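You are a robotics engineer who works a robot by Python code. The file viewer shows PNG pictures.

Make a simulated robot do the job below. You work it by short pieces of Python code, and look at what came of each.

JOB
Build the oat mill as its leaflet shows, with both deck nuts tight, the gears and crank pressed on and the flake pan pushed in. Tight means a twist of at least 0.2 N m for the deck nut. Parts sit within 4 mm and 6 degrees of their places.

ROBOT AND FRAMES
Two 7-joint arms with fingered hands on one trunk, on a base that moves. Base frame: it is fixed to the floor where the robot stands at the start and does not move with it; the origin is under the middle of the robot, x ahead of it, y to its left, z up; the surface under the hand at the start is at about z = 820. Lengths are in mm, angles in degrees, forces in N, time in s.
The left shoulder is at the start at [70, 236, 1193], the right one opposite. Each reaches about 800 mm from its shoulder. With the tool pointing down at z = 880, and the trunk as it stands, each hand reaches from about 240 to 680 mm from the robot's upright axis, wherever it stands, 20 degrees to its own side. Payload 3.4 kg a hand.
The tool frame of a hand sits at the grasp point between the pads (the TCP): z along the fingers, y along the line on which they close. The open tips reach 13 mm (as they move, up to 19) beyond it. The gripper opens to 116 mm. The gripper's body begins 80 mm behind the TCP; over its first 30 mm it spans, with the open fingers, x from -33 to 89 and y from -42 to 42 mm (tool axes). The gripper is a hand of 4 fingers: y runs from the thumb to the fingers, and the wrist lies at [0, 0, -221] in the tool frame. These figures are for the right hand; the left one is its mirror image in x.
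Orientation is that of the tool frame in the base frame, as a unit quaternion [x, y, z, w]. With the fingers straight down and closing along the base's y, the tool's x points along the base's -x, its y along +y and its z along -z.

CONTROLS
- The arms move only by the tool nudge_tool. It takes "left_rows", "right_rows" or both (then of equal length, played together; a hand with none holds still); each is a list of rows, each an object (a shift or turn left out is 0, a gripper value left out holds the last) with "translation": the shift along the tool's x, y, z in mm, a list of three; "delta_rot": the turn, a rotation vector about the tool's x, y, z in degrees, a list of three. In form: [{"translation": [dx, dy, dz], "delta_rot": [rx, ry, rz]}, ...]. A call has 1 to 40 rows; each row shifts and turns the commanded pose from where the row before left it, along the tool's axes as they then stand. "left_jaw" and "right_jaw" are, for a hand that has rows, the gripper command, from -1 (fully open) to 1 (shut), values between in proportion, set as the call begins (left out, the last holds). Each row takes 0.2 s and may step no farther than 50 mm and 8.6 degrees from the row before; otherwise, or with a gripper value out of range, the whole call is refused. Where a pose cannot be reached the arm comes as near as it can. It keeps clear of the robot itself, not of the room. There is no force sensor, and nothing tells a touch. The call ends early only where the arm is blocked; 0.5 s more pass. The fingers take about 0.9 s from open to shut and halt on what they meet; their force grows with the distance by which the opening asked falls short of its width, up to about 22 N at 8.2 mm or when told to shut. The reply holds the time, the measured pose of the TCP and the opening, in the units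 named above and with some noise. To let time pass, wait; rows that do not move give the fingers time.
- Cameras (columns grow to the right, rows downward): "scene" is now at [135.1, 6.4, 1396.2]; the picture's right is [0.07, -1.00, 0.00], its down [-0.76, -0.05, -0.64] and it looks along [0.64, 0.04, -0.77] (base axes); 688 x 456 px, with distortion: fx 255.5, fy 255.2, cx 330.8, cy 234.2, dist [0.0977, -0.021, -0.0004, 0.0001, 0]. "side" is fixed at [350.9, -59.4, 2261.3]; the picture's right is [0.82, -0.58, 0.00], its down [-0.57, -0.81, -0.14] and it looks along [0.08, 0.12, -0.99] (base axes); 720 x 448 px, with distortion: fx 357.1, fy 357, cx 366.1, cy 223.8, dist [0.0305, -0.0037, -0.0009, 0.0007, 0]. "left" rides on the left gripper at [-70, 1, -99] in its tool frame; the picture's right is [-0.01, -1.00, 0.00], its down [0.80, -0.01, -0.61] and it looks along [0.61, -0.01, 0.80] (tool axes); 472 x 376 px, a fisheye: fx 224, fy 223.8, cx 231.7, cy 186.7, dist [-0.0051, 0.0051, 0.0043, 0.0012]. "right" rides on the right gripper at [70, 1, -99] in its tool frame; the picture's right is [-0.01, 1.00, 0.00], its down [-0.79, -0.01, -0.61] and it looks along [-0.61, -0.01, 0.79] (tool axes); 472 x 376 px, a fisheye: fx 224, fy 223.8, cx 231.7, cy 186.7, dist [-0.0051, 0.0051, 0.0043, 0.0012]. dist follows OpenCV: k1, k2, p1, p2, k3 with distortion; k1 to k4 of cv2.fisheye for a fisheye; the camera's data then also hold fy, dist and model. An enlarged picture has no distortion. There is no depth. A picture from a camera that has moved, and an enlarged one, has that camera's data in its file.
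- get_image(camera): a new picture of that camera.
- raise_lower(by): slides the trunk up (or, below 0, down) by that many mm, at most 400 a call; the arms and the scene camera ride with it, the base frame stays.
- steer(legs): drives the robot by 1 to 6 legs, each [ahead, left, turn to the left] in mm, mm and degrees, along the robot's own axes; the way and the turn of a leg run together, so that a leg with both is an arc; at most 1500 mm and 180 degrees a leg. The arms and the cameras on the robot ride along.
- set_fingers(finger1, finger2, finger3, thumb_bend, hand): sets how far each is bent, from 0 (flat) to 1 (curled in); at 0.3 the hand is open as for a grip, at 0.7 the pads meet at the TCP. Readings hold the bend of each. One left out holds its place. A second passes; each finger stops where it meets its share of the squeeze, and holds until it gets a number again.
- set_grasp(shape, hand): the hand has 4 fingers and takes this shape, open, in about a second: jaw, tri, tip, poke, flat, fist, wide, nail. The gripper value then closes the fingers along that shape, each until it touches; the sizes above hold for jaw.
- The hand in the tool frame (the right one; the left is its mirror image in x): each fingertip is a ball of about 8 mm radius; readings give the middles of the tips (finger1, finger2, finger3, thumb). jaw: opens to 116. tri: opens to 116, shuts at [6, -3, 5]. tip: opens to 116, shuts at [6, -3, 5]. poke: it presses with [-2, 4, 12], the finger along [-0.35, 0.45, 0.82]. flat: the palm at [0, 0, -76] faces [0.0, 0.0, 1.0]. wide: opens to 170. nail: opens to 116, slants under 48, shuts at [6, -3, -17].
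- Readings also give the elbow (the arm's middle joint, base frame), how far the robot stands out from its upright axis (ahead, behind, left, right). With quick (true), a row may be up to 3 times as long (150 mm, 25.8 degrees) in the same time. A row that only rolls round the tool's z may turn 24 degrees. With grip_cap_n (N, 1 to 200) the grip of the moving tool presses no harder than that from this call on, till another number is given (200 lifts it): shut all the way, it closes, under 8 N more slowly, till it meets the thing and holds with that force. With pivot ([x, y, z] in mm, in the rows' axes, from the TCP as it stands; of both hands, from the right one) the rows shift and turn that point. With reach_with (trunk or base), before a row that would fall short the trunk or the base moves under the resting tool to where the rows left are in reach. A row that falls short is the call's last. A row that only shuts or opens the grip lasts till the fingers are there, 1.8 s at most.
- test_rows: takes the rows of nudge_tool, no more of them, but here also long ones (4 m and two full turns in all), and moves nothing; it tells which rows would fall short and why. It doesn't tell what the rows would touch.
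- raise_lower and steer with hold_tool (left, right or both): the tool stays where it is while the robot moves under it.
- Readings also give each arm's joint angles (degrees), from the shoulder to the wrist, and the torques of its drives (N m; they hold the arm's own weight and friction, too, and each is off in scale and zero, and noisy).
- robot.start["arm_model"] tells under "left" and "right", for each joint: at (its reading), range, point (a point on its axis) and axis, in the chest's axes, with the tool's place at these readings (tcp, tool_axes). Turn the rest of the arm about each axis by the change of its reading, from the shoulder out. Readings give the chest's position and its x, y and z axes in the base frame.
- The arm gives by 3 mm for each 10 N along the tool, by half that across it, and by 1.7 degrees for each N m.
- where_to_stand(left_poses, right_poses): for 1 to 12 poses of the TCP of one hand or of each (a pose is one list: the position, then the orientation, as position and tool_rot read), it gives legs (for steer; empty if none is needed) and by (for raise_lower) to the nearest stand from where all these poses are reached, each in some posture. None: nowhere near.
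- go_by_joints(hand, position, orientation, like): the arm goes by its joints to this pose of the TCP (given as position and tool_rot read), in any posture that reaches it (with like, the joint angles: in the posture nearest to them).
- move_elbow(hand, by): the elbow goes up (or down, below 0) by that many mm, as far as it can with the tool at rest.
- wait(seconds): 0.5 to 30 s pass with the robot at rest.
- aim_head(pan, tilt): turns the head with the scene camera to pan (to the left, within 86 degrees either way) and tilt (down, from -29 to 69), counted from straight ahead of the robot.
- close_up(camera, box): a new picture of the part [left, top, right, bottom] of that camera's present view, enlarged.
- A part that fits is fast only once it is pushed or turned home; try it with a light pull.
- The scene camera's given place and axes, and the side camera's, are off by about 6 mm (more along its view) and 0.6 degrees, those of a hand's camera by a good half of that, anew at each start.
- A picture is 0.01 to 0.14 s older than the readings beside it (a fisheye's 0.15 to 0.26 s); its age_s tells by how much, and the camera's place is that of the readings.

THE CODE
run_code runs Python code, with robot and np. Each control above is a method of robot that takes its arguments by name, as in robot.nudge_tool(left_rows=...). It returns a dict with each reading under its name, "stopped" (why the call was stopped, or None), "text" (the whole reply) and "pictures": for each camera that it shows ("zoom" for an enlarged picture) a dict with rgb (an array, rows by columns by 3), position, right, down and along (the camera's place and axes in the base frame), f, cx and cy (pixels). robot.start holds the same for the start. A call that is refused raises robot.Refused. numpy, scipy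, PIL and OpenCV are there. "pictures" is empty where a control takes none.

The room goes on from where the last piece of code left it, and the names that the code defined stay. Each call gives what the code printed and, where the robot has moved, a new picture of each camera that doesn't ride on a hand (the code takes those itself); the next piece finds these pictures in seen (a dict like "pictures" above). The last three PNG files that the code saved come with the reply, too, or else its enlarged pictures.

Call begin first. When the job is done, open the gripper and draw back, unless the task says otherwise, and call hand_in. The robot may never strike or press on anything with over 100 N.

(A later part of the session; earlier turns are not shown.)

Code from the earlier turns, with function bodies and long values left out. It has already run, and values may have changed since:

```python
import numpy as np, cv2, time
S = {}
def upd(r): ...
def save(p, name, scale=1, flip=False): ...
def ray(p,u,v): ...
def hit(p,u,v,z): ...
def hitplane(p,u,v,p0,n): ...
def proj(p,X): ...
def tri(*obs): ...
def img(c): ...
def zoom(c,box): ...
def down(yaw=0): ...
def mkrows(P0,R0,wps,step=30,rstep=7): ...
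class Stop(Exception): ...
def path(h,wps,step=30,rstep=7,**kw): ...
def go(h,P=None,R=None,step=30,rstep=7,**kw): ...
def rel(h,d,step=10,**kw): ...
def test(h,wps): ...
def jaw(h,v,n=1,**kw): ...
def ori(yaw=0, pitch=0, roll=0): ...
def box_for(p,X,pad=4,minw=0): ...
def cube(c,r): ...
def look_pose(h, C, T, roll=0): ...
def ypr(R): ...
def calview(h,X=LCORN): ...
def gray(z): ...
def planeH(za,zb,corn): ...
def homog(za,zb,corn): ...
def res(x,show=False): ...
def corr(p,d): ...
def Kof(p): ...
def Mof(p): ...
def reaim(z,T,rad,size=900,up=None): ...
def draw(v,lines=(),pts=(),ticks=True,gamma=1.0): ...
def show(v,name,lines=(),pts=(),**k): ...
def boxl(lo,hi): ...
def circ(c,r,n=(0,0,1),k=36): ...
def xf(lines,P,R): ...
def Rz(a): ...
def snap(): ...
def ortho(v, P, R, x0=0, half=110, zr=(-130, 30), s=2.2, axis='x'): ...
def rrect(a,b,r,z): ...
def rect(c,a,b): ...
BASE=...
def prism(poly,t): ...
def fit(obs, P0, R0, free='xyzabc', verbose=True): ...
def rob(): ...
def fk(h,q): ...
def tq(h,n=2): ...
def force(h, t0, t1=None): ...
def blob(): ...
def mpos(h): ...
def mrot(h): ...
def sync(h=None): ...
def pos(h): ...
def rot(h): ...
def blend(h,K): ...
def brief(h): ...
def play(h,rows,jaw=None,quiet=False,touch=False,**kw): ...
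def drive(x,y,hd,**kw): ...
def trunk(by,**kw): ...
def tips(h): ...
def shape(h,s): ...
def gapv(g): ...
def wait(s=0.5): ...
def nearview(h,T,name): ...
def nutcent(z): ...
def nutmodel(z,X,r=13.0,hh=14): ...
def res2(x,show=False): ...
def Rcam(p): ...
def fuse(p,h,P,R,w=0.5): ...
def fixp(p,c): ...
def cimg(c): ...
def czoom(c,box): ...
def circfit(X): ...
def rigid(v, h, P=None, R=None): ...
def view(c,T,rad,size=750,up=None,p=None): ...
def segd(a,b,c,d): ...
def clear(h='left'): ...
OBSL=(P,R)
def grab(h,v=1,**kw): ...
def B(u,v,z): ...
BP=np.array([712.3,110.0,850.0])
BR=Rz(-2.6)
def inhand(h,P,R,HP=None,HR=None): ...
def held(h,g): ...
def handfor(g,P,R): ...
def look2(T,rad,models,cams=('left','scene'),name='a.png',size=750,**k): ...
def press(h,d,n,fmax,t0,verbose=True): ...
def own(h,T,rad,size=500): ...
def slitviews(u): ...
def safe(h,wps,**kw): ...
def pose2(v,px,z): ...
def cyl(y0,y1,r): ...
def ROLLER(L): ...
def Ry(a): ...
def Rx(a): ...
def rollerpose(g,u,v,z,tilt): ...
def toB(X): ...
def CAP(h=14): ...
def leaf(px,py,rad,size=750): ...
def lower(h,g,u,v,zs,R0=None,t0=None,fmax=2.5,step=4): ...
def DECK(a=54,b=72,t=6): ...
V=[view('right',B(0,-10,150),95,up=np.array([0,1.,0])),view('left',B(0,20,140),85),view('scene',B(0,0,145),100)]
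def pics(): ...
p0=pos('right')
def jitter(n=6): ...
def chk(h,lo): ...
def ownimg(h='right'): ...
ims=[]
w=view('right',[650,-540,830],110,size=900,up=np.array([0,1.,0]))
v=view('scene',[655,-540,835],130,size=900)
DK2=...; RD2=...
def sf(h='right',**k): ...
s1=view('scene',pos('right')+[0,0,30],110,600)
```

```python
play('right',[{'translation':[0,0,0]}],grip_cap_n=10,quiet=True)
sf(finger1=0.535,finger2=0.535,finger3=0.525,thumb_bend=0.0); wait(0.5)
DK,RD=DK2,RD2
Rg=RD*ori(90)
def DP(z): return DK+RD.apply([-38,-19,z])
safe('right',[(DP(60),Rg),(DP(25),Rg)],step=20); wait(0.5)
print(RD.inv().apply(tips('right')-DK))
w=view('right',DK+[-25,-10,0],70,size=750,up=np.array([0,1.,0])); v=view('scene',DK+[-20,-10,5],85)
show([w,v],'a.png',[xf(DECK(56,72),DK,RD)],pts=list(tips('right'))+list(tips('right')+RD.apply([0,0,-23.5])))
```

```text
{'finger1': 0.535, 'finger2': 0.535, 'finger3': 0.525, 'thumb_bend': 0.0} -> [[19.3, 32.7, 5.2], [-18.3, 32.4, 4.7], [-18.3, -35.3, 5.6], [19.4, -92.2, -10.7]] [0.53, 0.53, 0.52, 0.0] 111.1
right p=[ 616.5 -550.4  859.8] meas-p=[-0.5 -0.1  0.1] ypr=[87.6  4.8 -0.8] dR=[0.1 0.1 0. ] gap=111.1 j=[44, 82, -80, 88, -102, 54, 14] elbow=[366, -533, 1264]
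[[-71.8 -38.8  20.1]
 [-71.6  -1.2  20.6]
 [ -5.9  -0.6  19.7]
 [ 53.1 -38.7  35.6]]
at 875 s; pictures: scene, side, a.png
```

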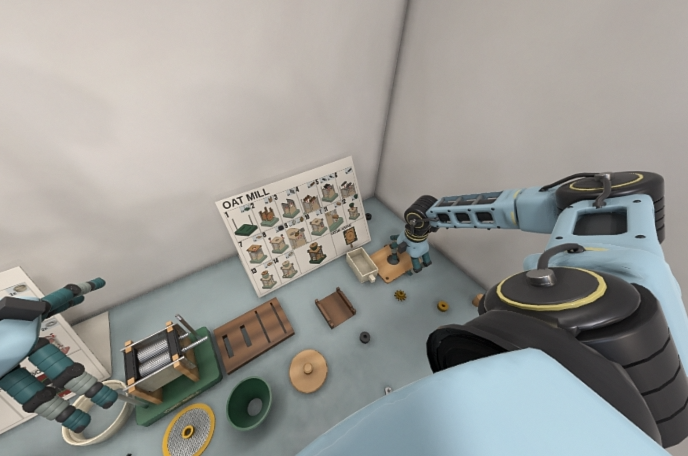

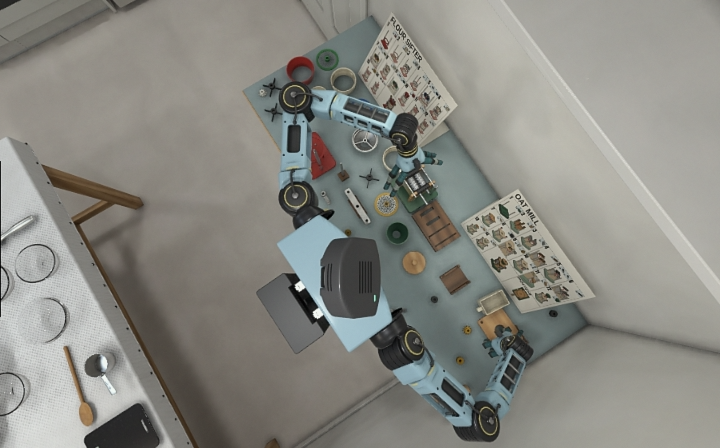

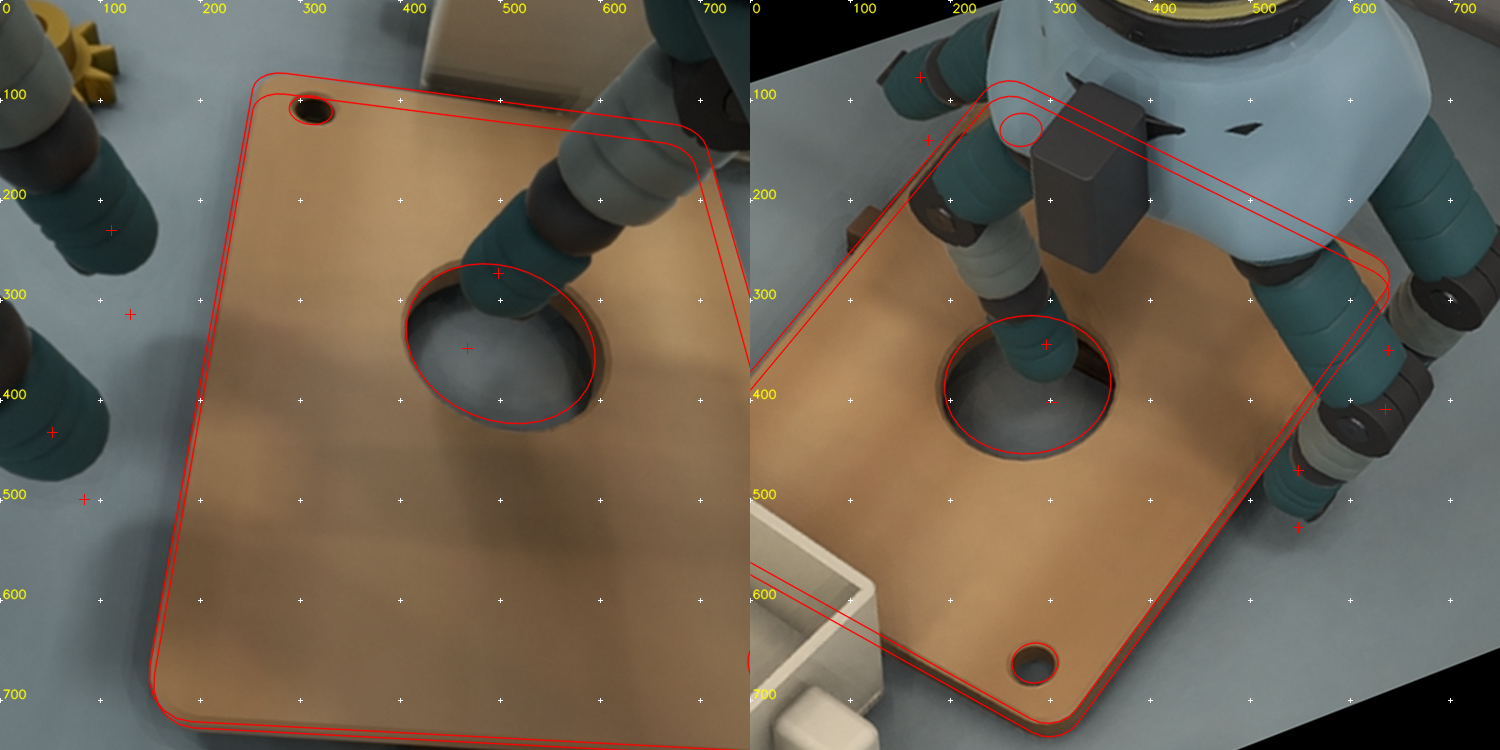

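```python
def DP(z): return DK+RD.apply([-37.5,-18.6,z])
go('right',DP(14),Rg,step=6,quiet=True); t0=tq('right')
for z in (7,3,1.3):
    go('right',DP(z),Rg,step=4,touch=True,quiet=True); F,tw=force('right',t0,tq('right',1)); print(z,F,tw,mpos('right')-pos('right'))
    if F[2]<-3: break
sf(finger1=0.56,finger2=0.7,finger3=0.7); wait(1.5); print(S['right_fingertips'],force('right',t0))
sf(finger1=0.59); wait(0.5)
gD=inhand('right',DK,RD); print(gD[0])
w1=own('right',[0,-35,2],85,750)
go('right',pos('right')+[0,-4,12],step=4); print(S['right_fingertips'],force('right',t0))
w2=own('right',[0,-35,2],85,750); sv=view('scene',held('right',gD)[0],95)
show([w1,w2],'a.png',[xf(DECK(56,72),*gD)]); show(sv,'b.png',[xf(DECK(56,72),*held('right',gD))])
```

```text
7 [-0.3 -0.2  0.7] -0.04 [ 0.7 -0.4 -1.2]
3 [-0.1  0.1  1.8] 0.04 [-0.6 -0.   0.1]
1.3 [-0.1 -0.1  0.3] -0.07 [-0.   0.5 -0.6]
{'finger1': 0.56, 'finger2': 0.7, 'finger3': 0.7} -> [[18.8, 28.5, 5.1], [-18.9, 27.9, 6.5], [-19.2, -22.9, 6.9], [19.4, -92.2, -10.7]] [0.56, 0.55, 0.59, 0.0] 106.3
[[18.8, 28.5, 5.1], [-19.3, 29.0, 6.9], [-19.5, -20.9, 6.8], [19.4, -92.2, -10.7]] (array([ 0.9, -0.1, -5.1]), -0.04)
{'finger1': 0.59} -> [[18.6, 24.5, 4.9], [-19.3, 29.0, 6.9], [-19.5, -20.9, 6.8], [19.4, -92.2, -10.7]] [0.59, 0.55, 0.6, 0.0] 102.3
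[-18.6 -37.5   1.3]
right p=[ 617.7 -556.1  848.1] meas-p=[-0.5 -0.4 -0. ] ypr=[87.6  4.9 -0.8] dR=[-0.1  0.1  0. ] gap=103.0 j=[43, 80, -80, 85, -102, 52, 12] elbow=[373, -532, 1260]
[[19.6, 25.4, 5.4], [-18.7, 30.6, 7.5], [-19.5, -20.9, 6.8], [19.4, -92.2, -10.7]] (array([-0.3,  0.4,  3.2]), -0.05)
at 886 s; pictures: scene, side, a.png, b.png
```

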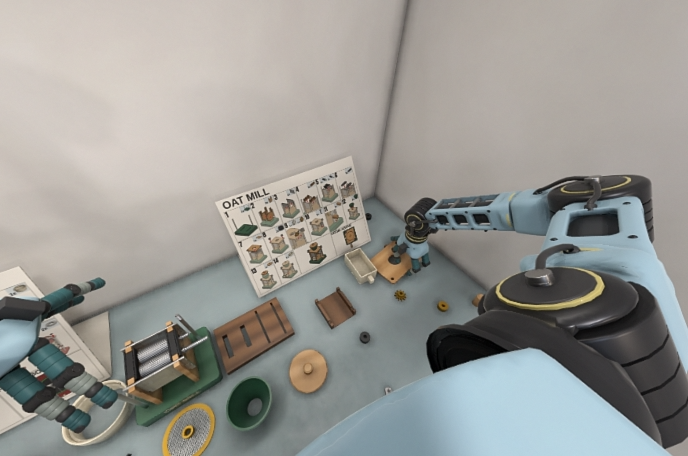

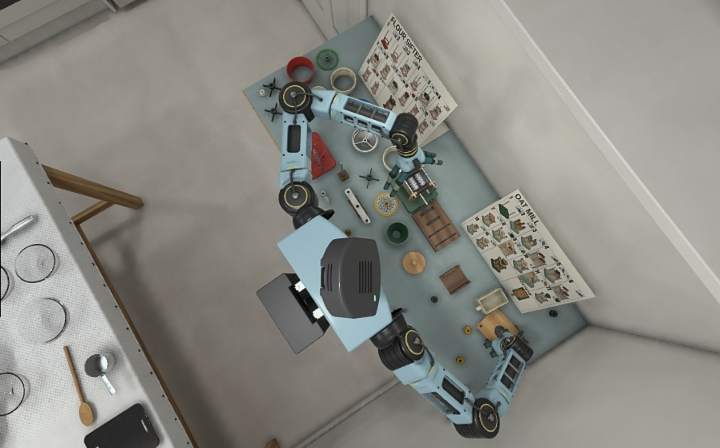

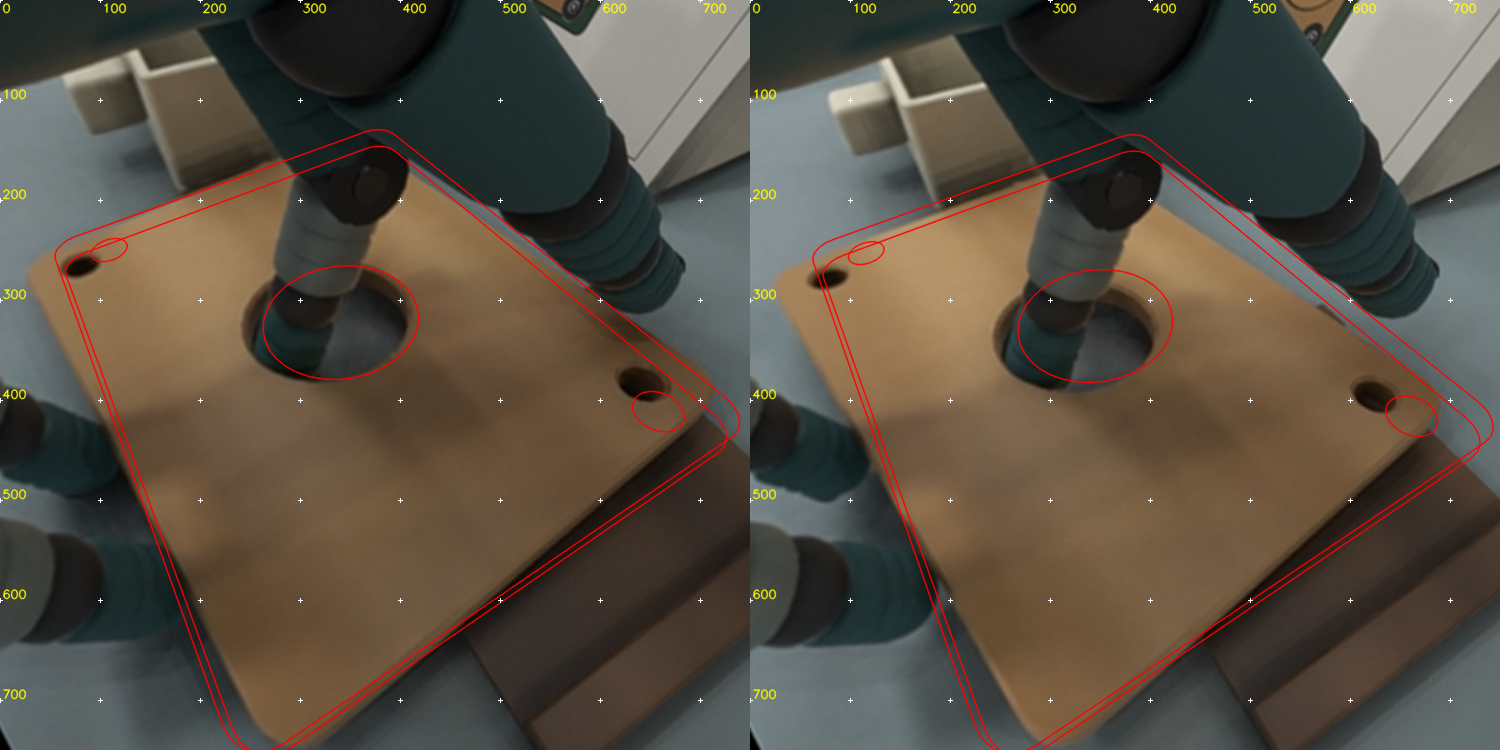

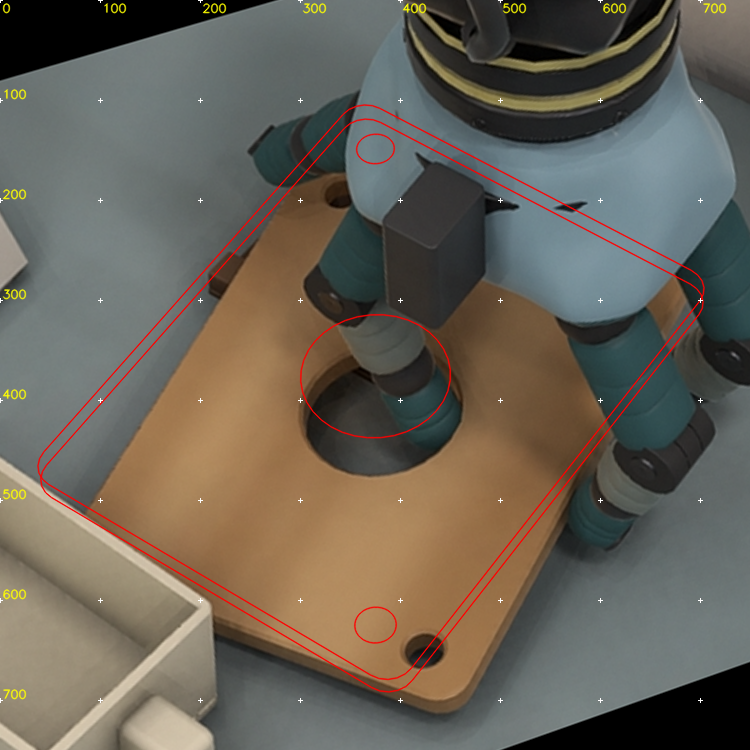

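```python
go('right',pos('right')+[0,2,-8.5],step=3,touch=True,quiet=True)
sf(finger1=0.5,finger2=0.5,finger3=0.54); wait(0.5); print(S['right_fingertips'])
go('right',pos('right')+[0,0,14],step=4,quiet=True); go('right',pos('right')+[-10,0,40],step=10,quiet=True); wait(0.5)
w=view('right',[650,-540,830],100,size=900,up=np.array([0,1.,0])); v=view('scene',[655,-535,835],110,size=900)
show(w,'a.png');show(v,'b.png')
```

```text
{'finger1': 0.5, 'finger2': 0.5, 'finger3': 0.54} -> [[19.2, 37.5, 4.6], [-18.8, 37.6, 5.0], [-19.1, -29.9, 4.3], [19.4, -92.2, -10.7]] [0.5, 0.49, 0.54, 0.0] 114.5
[[19.2, 37.5, 4.6], [-19.4, 37.6, 3.5], [-19.3, -31.0, 5.3], [19.4, -92.2, -10.7]]
at 892 s; pictures: scene, side, a.png, b.png
```

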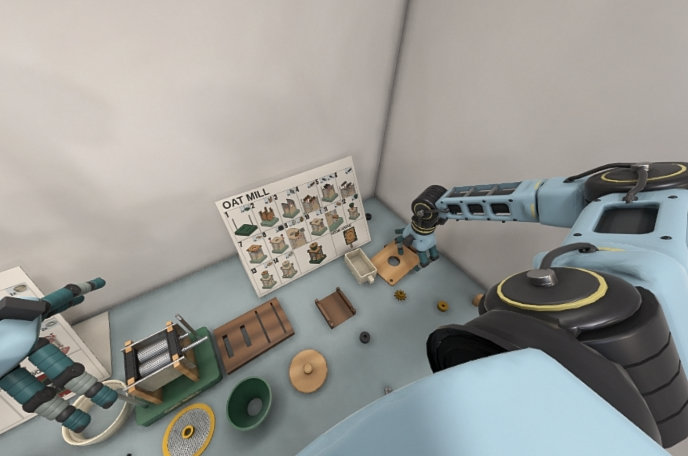

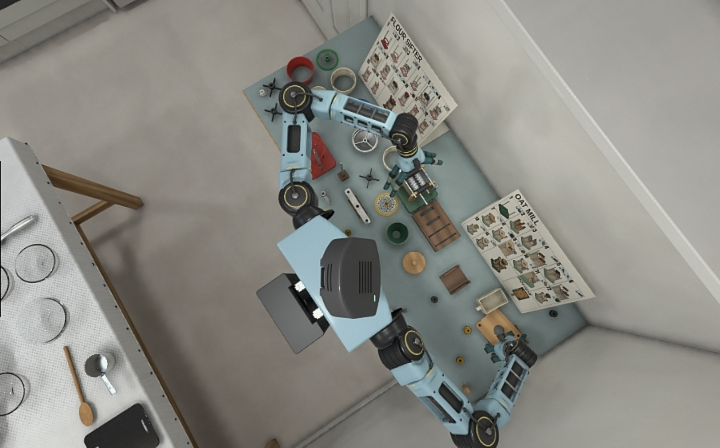

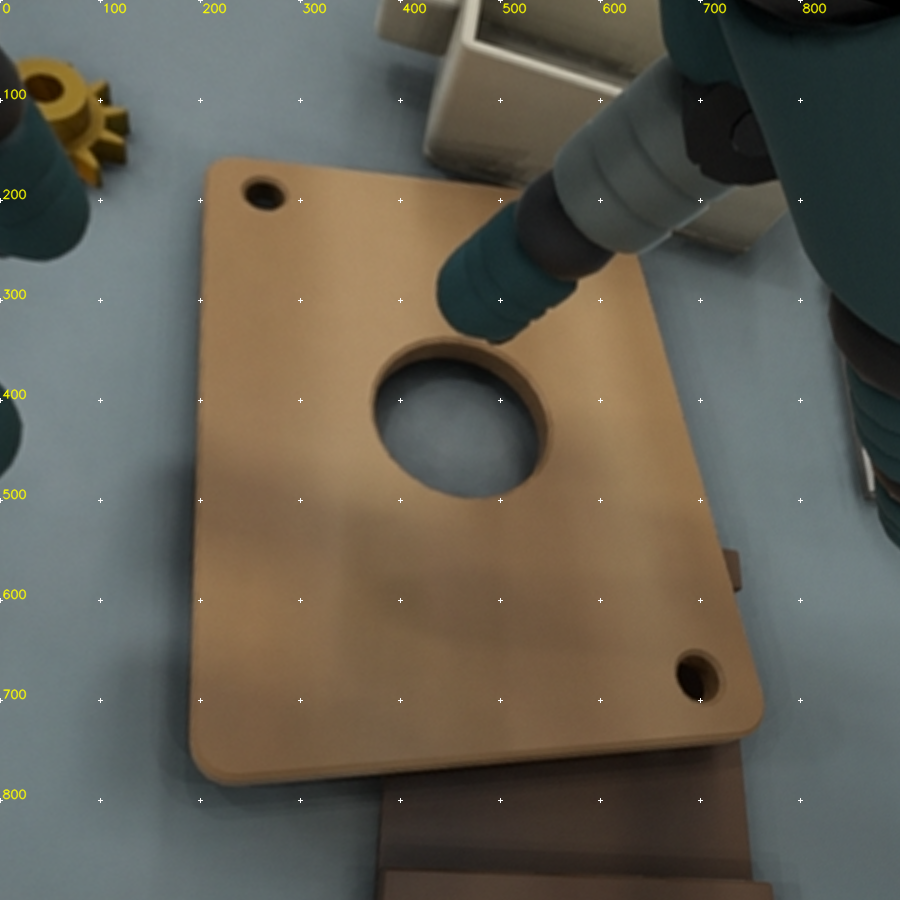

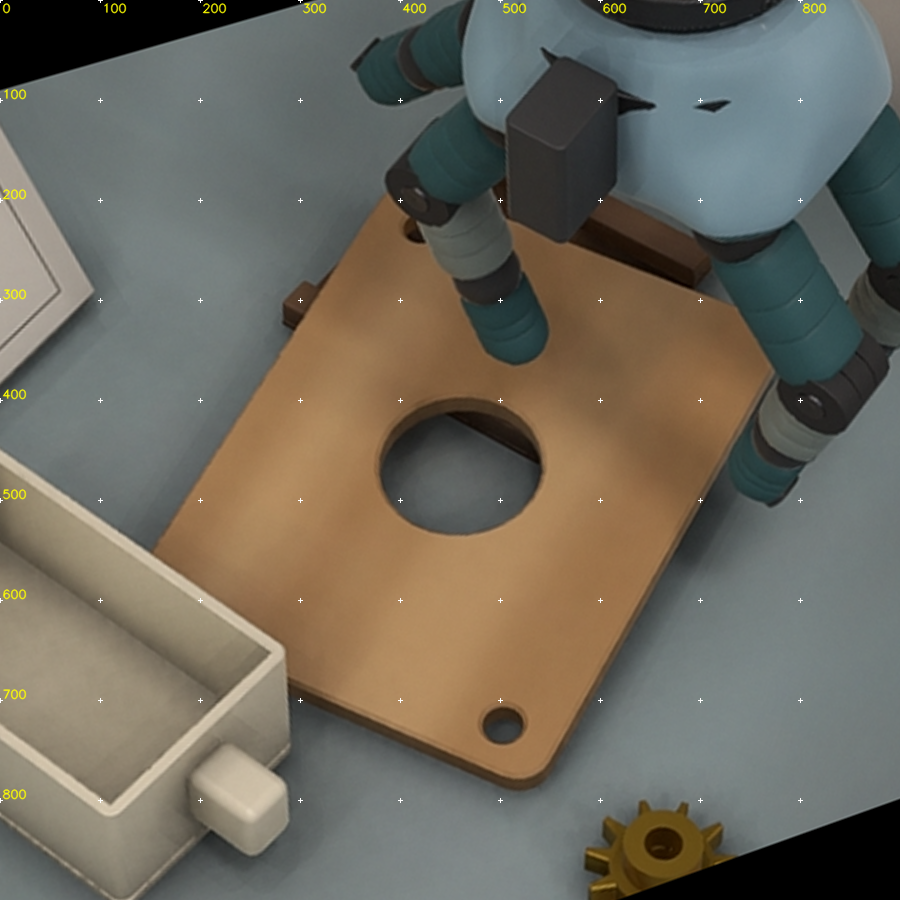

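```python
DK,RD=fit([(w,(265,193),[-42,60,0]),(w,(700,675),[42,-60,0]),(w,(461,417),[0,0,0]),(v,(503,725),[-42,60,0]),(v,(461,465),[0,0,0]),
   (w,(199,772),[-53.9,-69.9,0]),(w,(758,728),[53.9,-69.9,0]),(w,(212,162),[-53.9,69.9,0]),(v,(535,775),[-53.9,69.9,0])],DK,RD,free='xyzabc')
Rg=RD*ori(90)
def DP(z): return DK+RD.apply([-38,-19,z])
sf(finger1=0.54,finger2=0.545,finger3=0.545)
go('right',DP(30),Rg,step=10,quiet=True);go('right',DP(14),Rg,step=6,quiet=True); t0=tq('right')
for z in (7,3.2):
    go('right',DP(z),Rg,step=4,touch=True,quiet=True); F,tw=force('right',t0,tq('right',1)); print(z,F,tw,mpos('right')-pos('right'))
    if F[2]<-3: break
sf(finger1=0.555,finger2=0.605,finger3=0.605); wait(1.5); print(S['right_fingertips'],force('right',t0))
gD=inhand('right',DK,RD); print(gD[0])
w1=own('right',[0,-35,2],85,750)
go('right',pos('right')+[0,-3,10],step=3); print(S['right_fingertips'],force('right',t0))
w2=own('right',[0,-35,2],85,750); sv=view('scene',held('right',gD)[0],95)
show([w1,w2],'a.png',[xf(DECK(56,72),*gD)]); show(sv,'b.png',[xf(DECK(56,72),*held('right',gD))])
```

```text
fit [ 651.1 -533.6  834.3] [ 5.5 -0.3 -5.5] res [1.2 1.2 0.3 0.7 0.7 0.1 1.  0.4 1.2]
{'finger1': 0.54, 'finger2': 0.545, 'finger3': 0.545} -> [[18.7, 31.4, 5.6], [-19.7, 32.6, 4.9], [-19.3, -31.0, 5.3], [19.4, -92.2, -10.7]] [0.54, 0.54, 0.54, 0.0] 109.6
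7 [0.1 0.1 1.1] -0.01 [ 1.1 -0.3  0.6]
3.2 [ 0.1 -0.   0.1] -0.03 [ 0.3  0.7 -0.4]
{'finger1': 0.555, 'finger2': 0.605, 'finger3': 0.605} -> [[19.8, 29.6, 4.7], [-19.4, 24.1, 4.2], [-18.7, -23.4, 4.5], [19.4, -92.2, -10.7]] [0.55, 0.59, 0.59, 0.0] 108.0
[[19.8, 29.6, 4.7], [-19.4, 24.1, 4.2], [-18.7, -23.4, 4.5], [19.4, -92.2, -10.7]] (array([ 0.2, -0. , -1.7]), -0.05)
[-19.  -38.    3.2]
right p=[ 615.  -558.8  848.8] meas-p=[-0.  -0.3 -1.2] ypr=[95.4  5.5 -0.3] dR=[-0.   0.1 -0.2] gap=108.0 j=[41, 80, -79, 85, -102, 52, 5] elbow=[370, -530, 1258]
[[19.8, 29.6, 4.7], [-19.4, 24.1, 4.2], [-18.7, -23.4, 4.5], [19.4, -92.2, -10.7]] (array([-0.3,  0.3,  2.3]), 0.0)
at 903 s; pictures: scene, side, a.png, b.png
```

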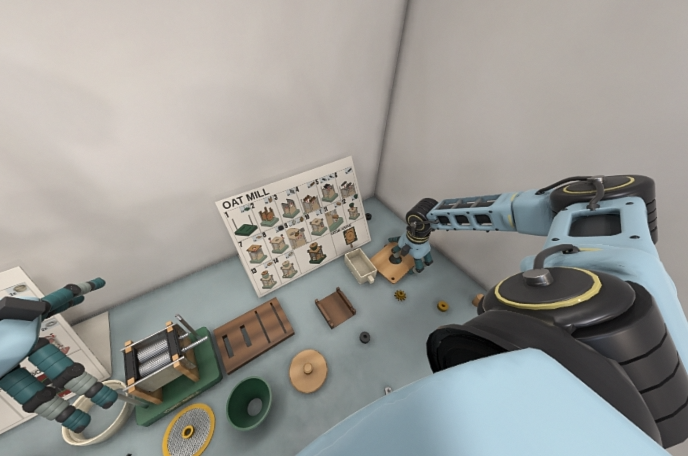

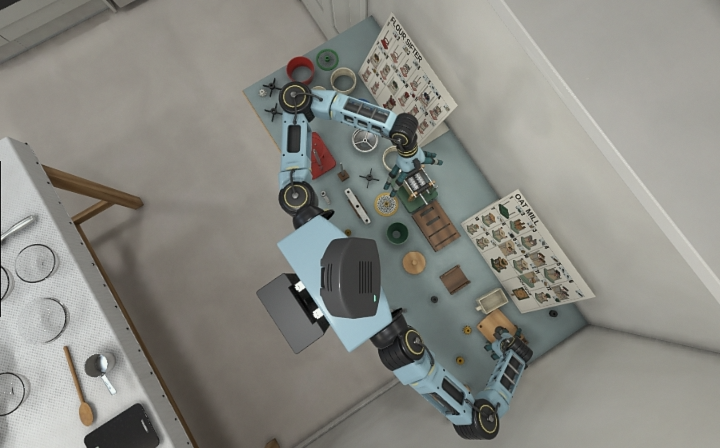

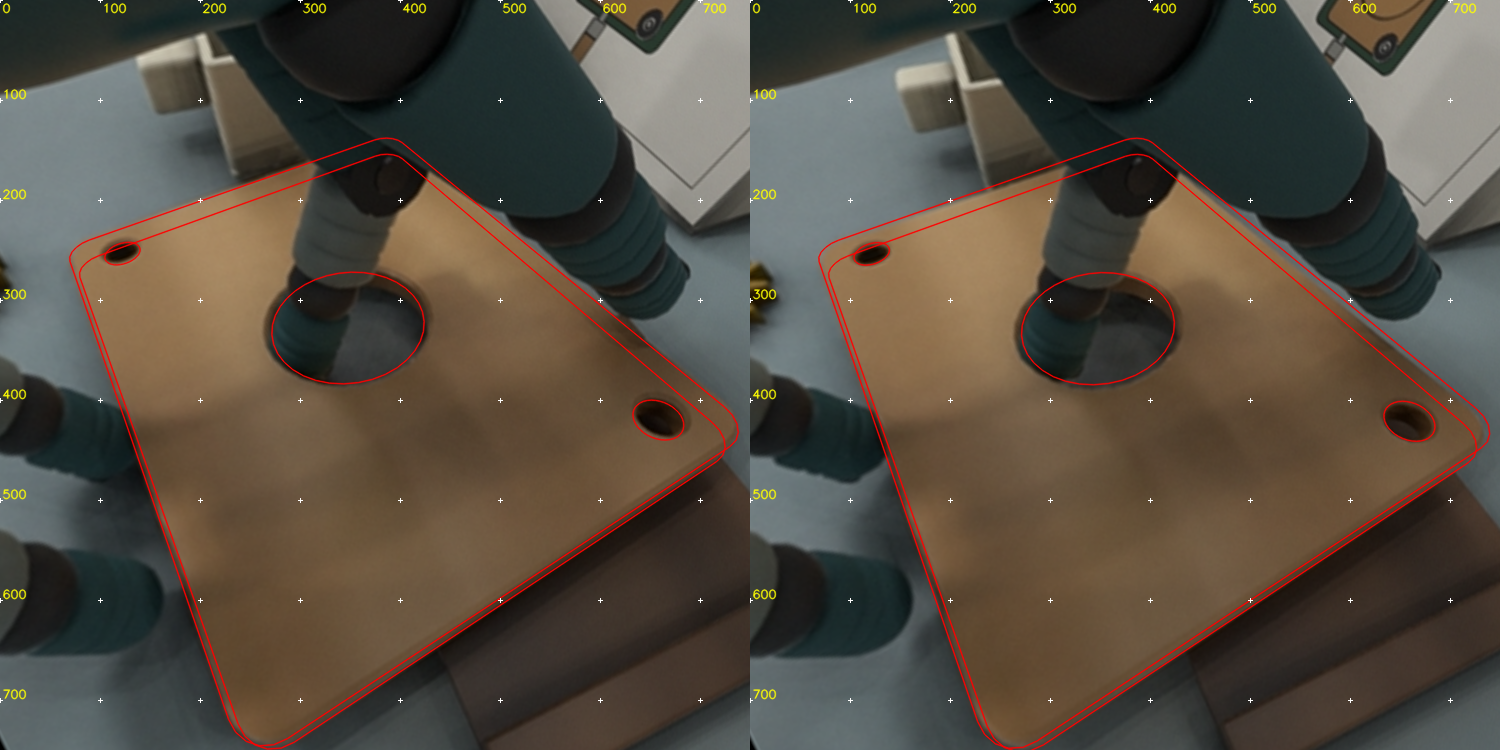

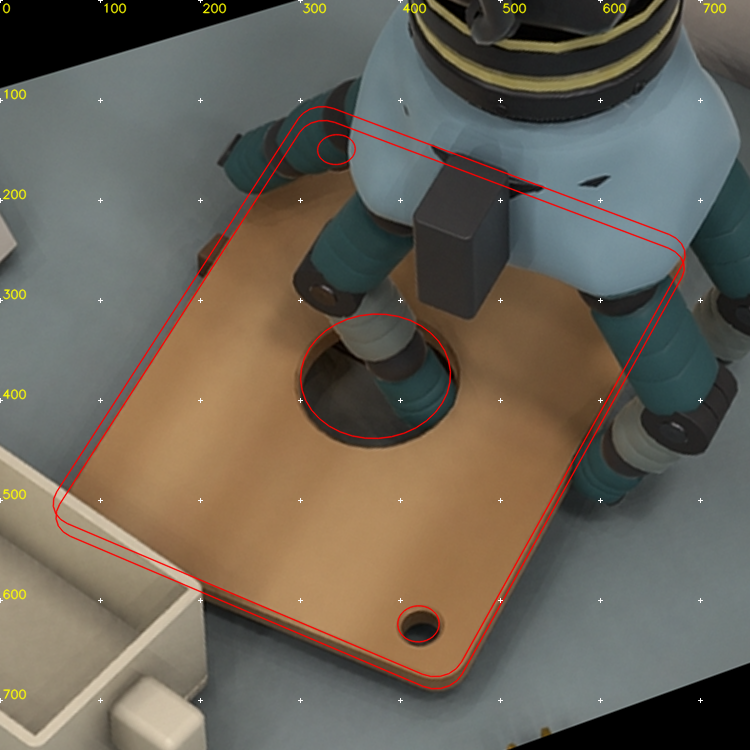

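```python
def dpics(): return own('right',[0,-35,2],85,500)
A=[dpics()]
p0=pos('right')+[0,-12,10]; Rl=ori(95.4)
go('right',p0,Rl,step=4,rstep=2,quiet=True); A.append(dpics())
path('right',[(p0+[0,-15,3],None),(p0,None),(p0+[-20,0,3],None),(p0,None),(p0+[0,0,20],None),(p0,None)],step=20,quiet=True); A.append(dpics())
path('right',[(p0+[0,-15,3],None),(p0,None),(p0+[-20,0,3],None),(p0,None),(p0+[0,0,20],None),(p0,None)]*2,step=20,quiet=True); A.append(dpics())
print(S['right_fingertips'])
m=[xf(DECK(56,72),*gD)]
sv=view('scene',held('right',gD)[0],95,500); 
save(np.vstack([np.hstack([draw(x,m) for x in A[:3]]),np.hstack([draw(A[3],m),draw(sv,[xf(DECK(56,72),*held('right',gD))]),draw(sv)])]),'a.png')
```

```text
[[19.8, 29.6, 4.7], [-19.4, 24.1, 4.2], [-18.7, -23.4, 4.5], [19.4, -92.2, -10.7]]
at 910 s; pictures: scene, side, a.png
```

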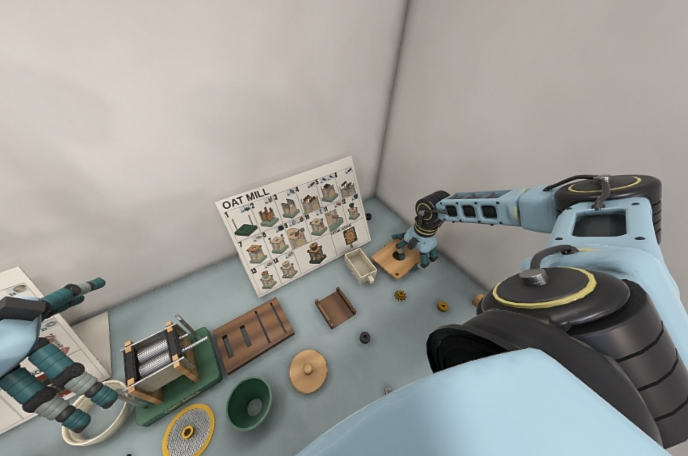

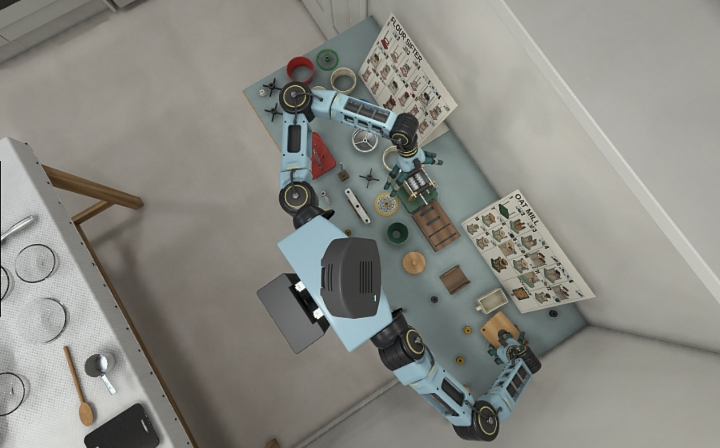

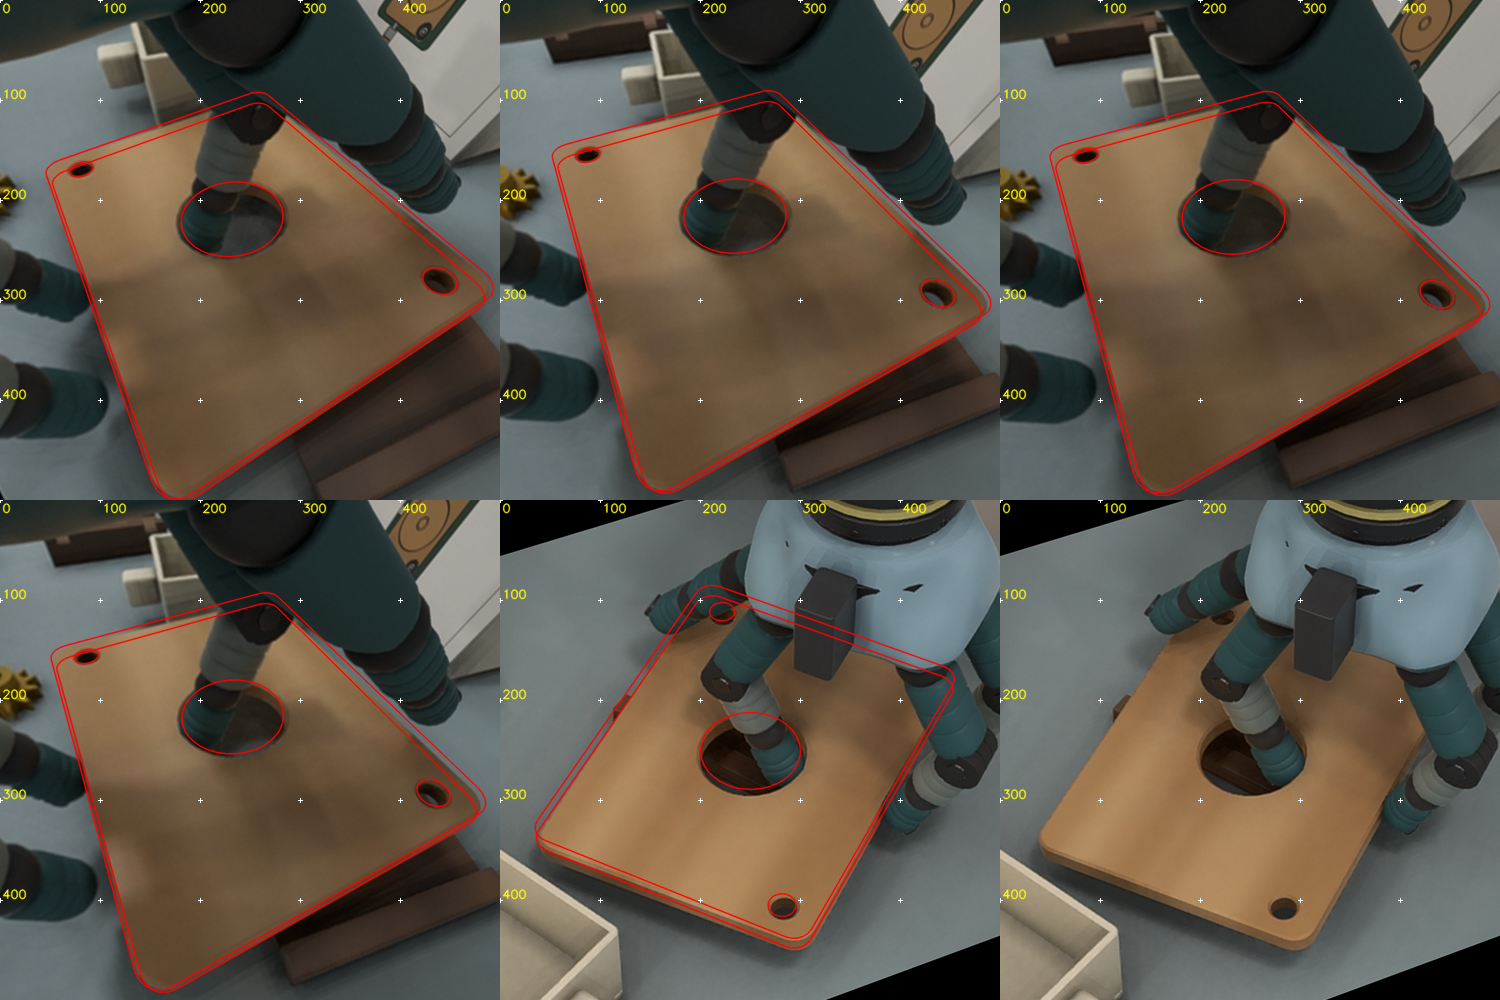

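```python
def tipchk():
    t=np.array(S['right_fingertips']); d=t[1,1]-t[2,1]
    if d<45.8: raise Stop('deck lost? %s'%t)
A=[dpics()]
safe('right',[([615,-565,900],None),([610,-480,915],ori(87.4))],step=12,rstep=2,quiet=True); tipchk(); A.append(dpics())
safe('right',[([615,-300,920],None)],step=15,quiet=True); tipchk(); A.append(dpics())
print(S['right_fingertips'])
save(np.hstack([draw(x,m) for x in A]),'a.png')
```

```text
[[19.8, 29.6, 4.7], [-19.4, 24.1, 4.2], [-18.7, -23.4, 4.5], [19.4, -92.2, -10.7]]
at 916 s; pictures: scene, side, a.png
```

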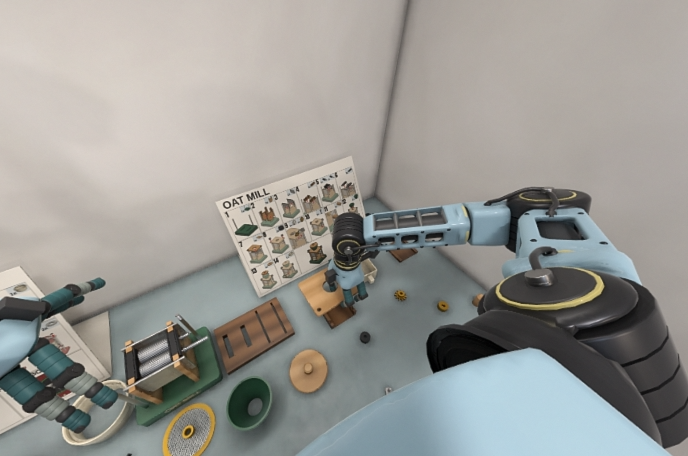

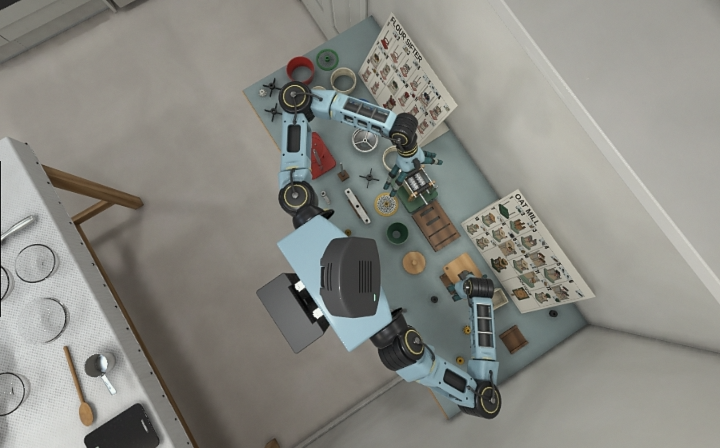

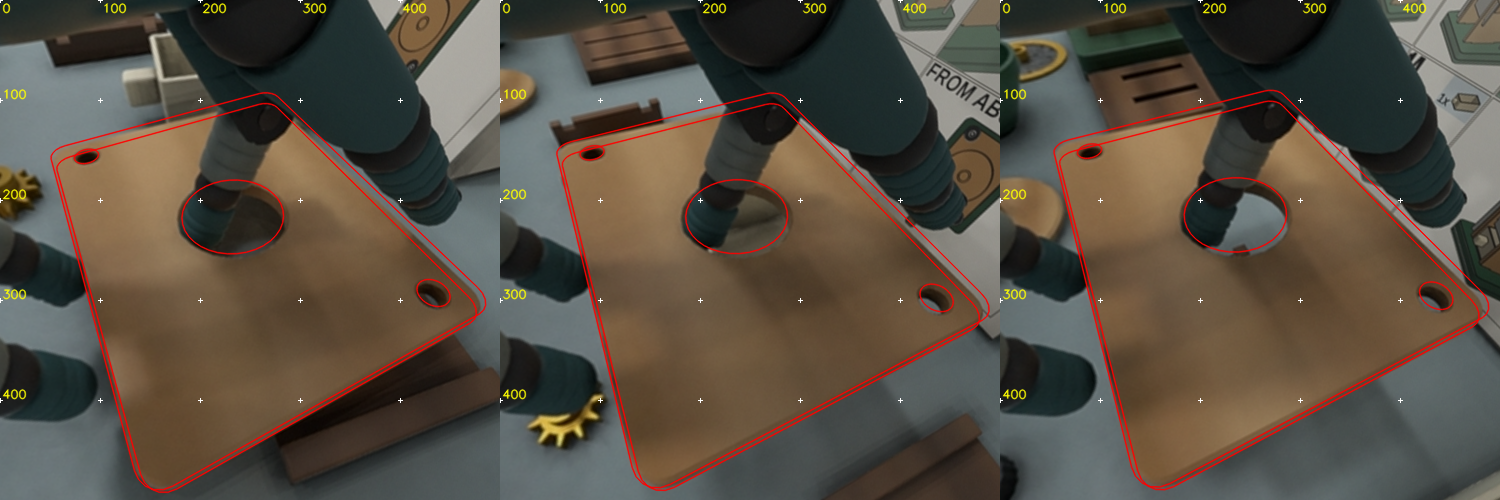

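```python
go('right',[650,-330,925],step=15,quiet=True)
drive(195,153,0); tipchk()
upd(robot.aim_head(pan=4,tilt=50))
safe('left',[([700,280,1080],OBSL[1]),(OBSL[0]+[0,15,20],OBSL[1])],quiet=True); clear()
P,R=handfor(gD,B(0,0,162),BR)
safe('right',[([P[0]-20,-120,950],R),([P[0]-10,-80,P[2]],R)],step=15,quiet=True); tipchk()
safe('right',[(P,R)],step=15); tipchk(); wait(0.5)
m=[xf(DECK(56,72),*held('right',gD)),xf(BASE,BP,BR)]
V=[view('right',B(0,-10,155),95,size=900,up=np.array([0,1.,0])),view('left',B(0,20,150),85,size=900),view('scene',B(0,0,150),100,size=900)]
show(V[0],'a.png',m); show(V[1],'b.png',m); show(V[2],'c.png',m)
```

```text
robot [200.9 152.3  -0.2] None out [521.0, 263.0, 527.0, 553.0]
right p=[ 603.2 -151.2  921.7] meas-p=[0. 0. 0.] ypr=[87.2 -0.2 -0.1] dR=[0. 0. 0.] gap=108.0 j=[45, 68, -68, 111, -113, 77, 46] elbow=[364, -329, 1223]
left p=[ 613.7  281.7 1130. ] meas-p=[0. 0. 0.] ypr=[89.1 25.   0.1] dR=[0. 0. 0.] gap=168.8 j=[90, 63, -86, 119, -74, 73, 54] elbow=[421, 619, 1310]
right p=[ 673.2   94.9 1015.5] meas-p=[-0.2  1.6  0.2] ypr=[87.5  0.1 -0. ] dR=[-0.1  0.   0.1] gap=108.0 j=[64, 22, -70, 91, -115, 100, 66] elbow=[508, -164, 1205]
Traceback (most recent call last):
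  File "code146", line 7, in <module>
    safe('right',[(P,R)],step=15); tipchk(); wait(0.5)
                                   ~~~~~~^^
  File "code145", line 3, in tipchk
    if d<45.8: raise Stop('deck lost? %s'%t)
               ^^^^^^^^^^^^^^^^^^^^^^^^^^^^^
Stop: deck lost? [[ 19.8  29.6   4.7]
 [-19.   22.5   5.1]
 [-18.7 -22.3   4.5]
 [ 19.4 -92.2 -10.7]]
at 929 s; pictures: scene, side
```

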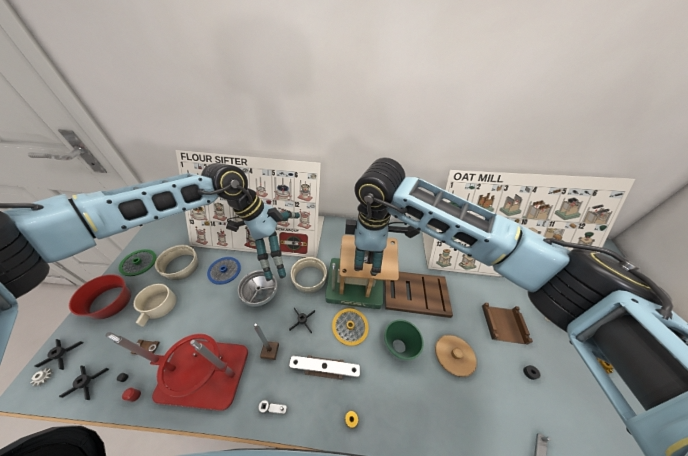

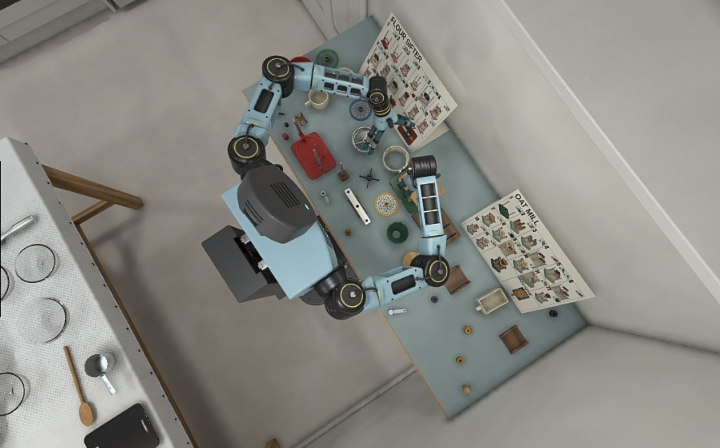

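```python
m=[xf(DECK(56,72),*held('right',gD)),xf(BASE,BP,BR)]
V=[view('right',B(0,-10,150),95,size=900,up=np.array([0,1.,0])),view('left',B(0,20,145),85,size=900),view('scene',B(0,0,145),100,size=900)]
show(V[0],'a.png',m); show(V[1],'b.png',m); show(V[2],'c.png',m)
```

```text
at 929 s; pictures: a.png, b.png, c.png
```

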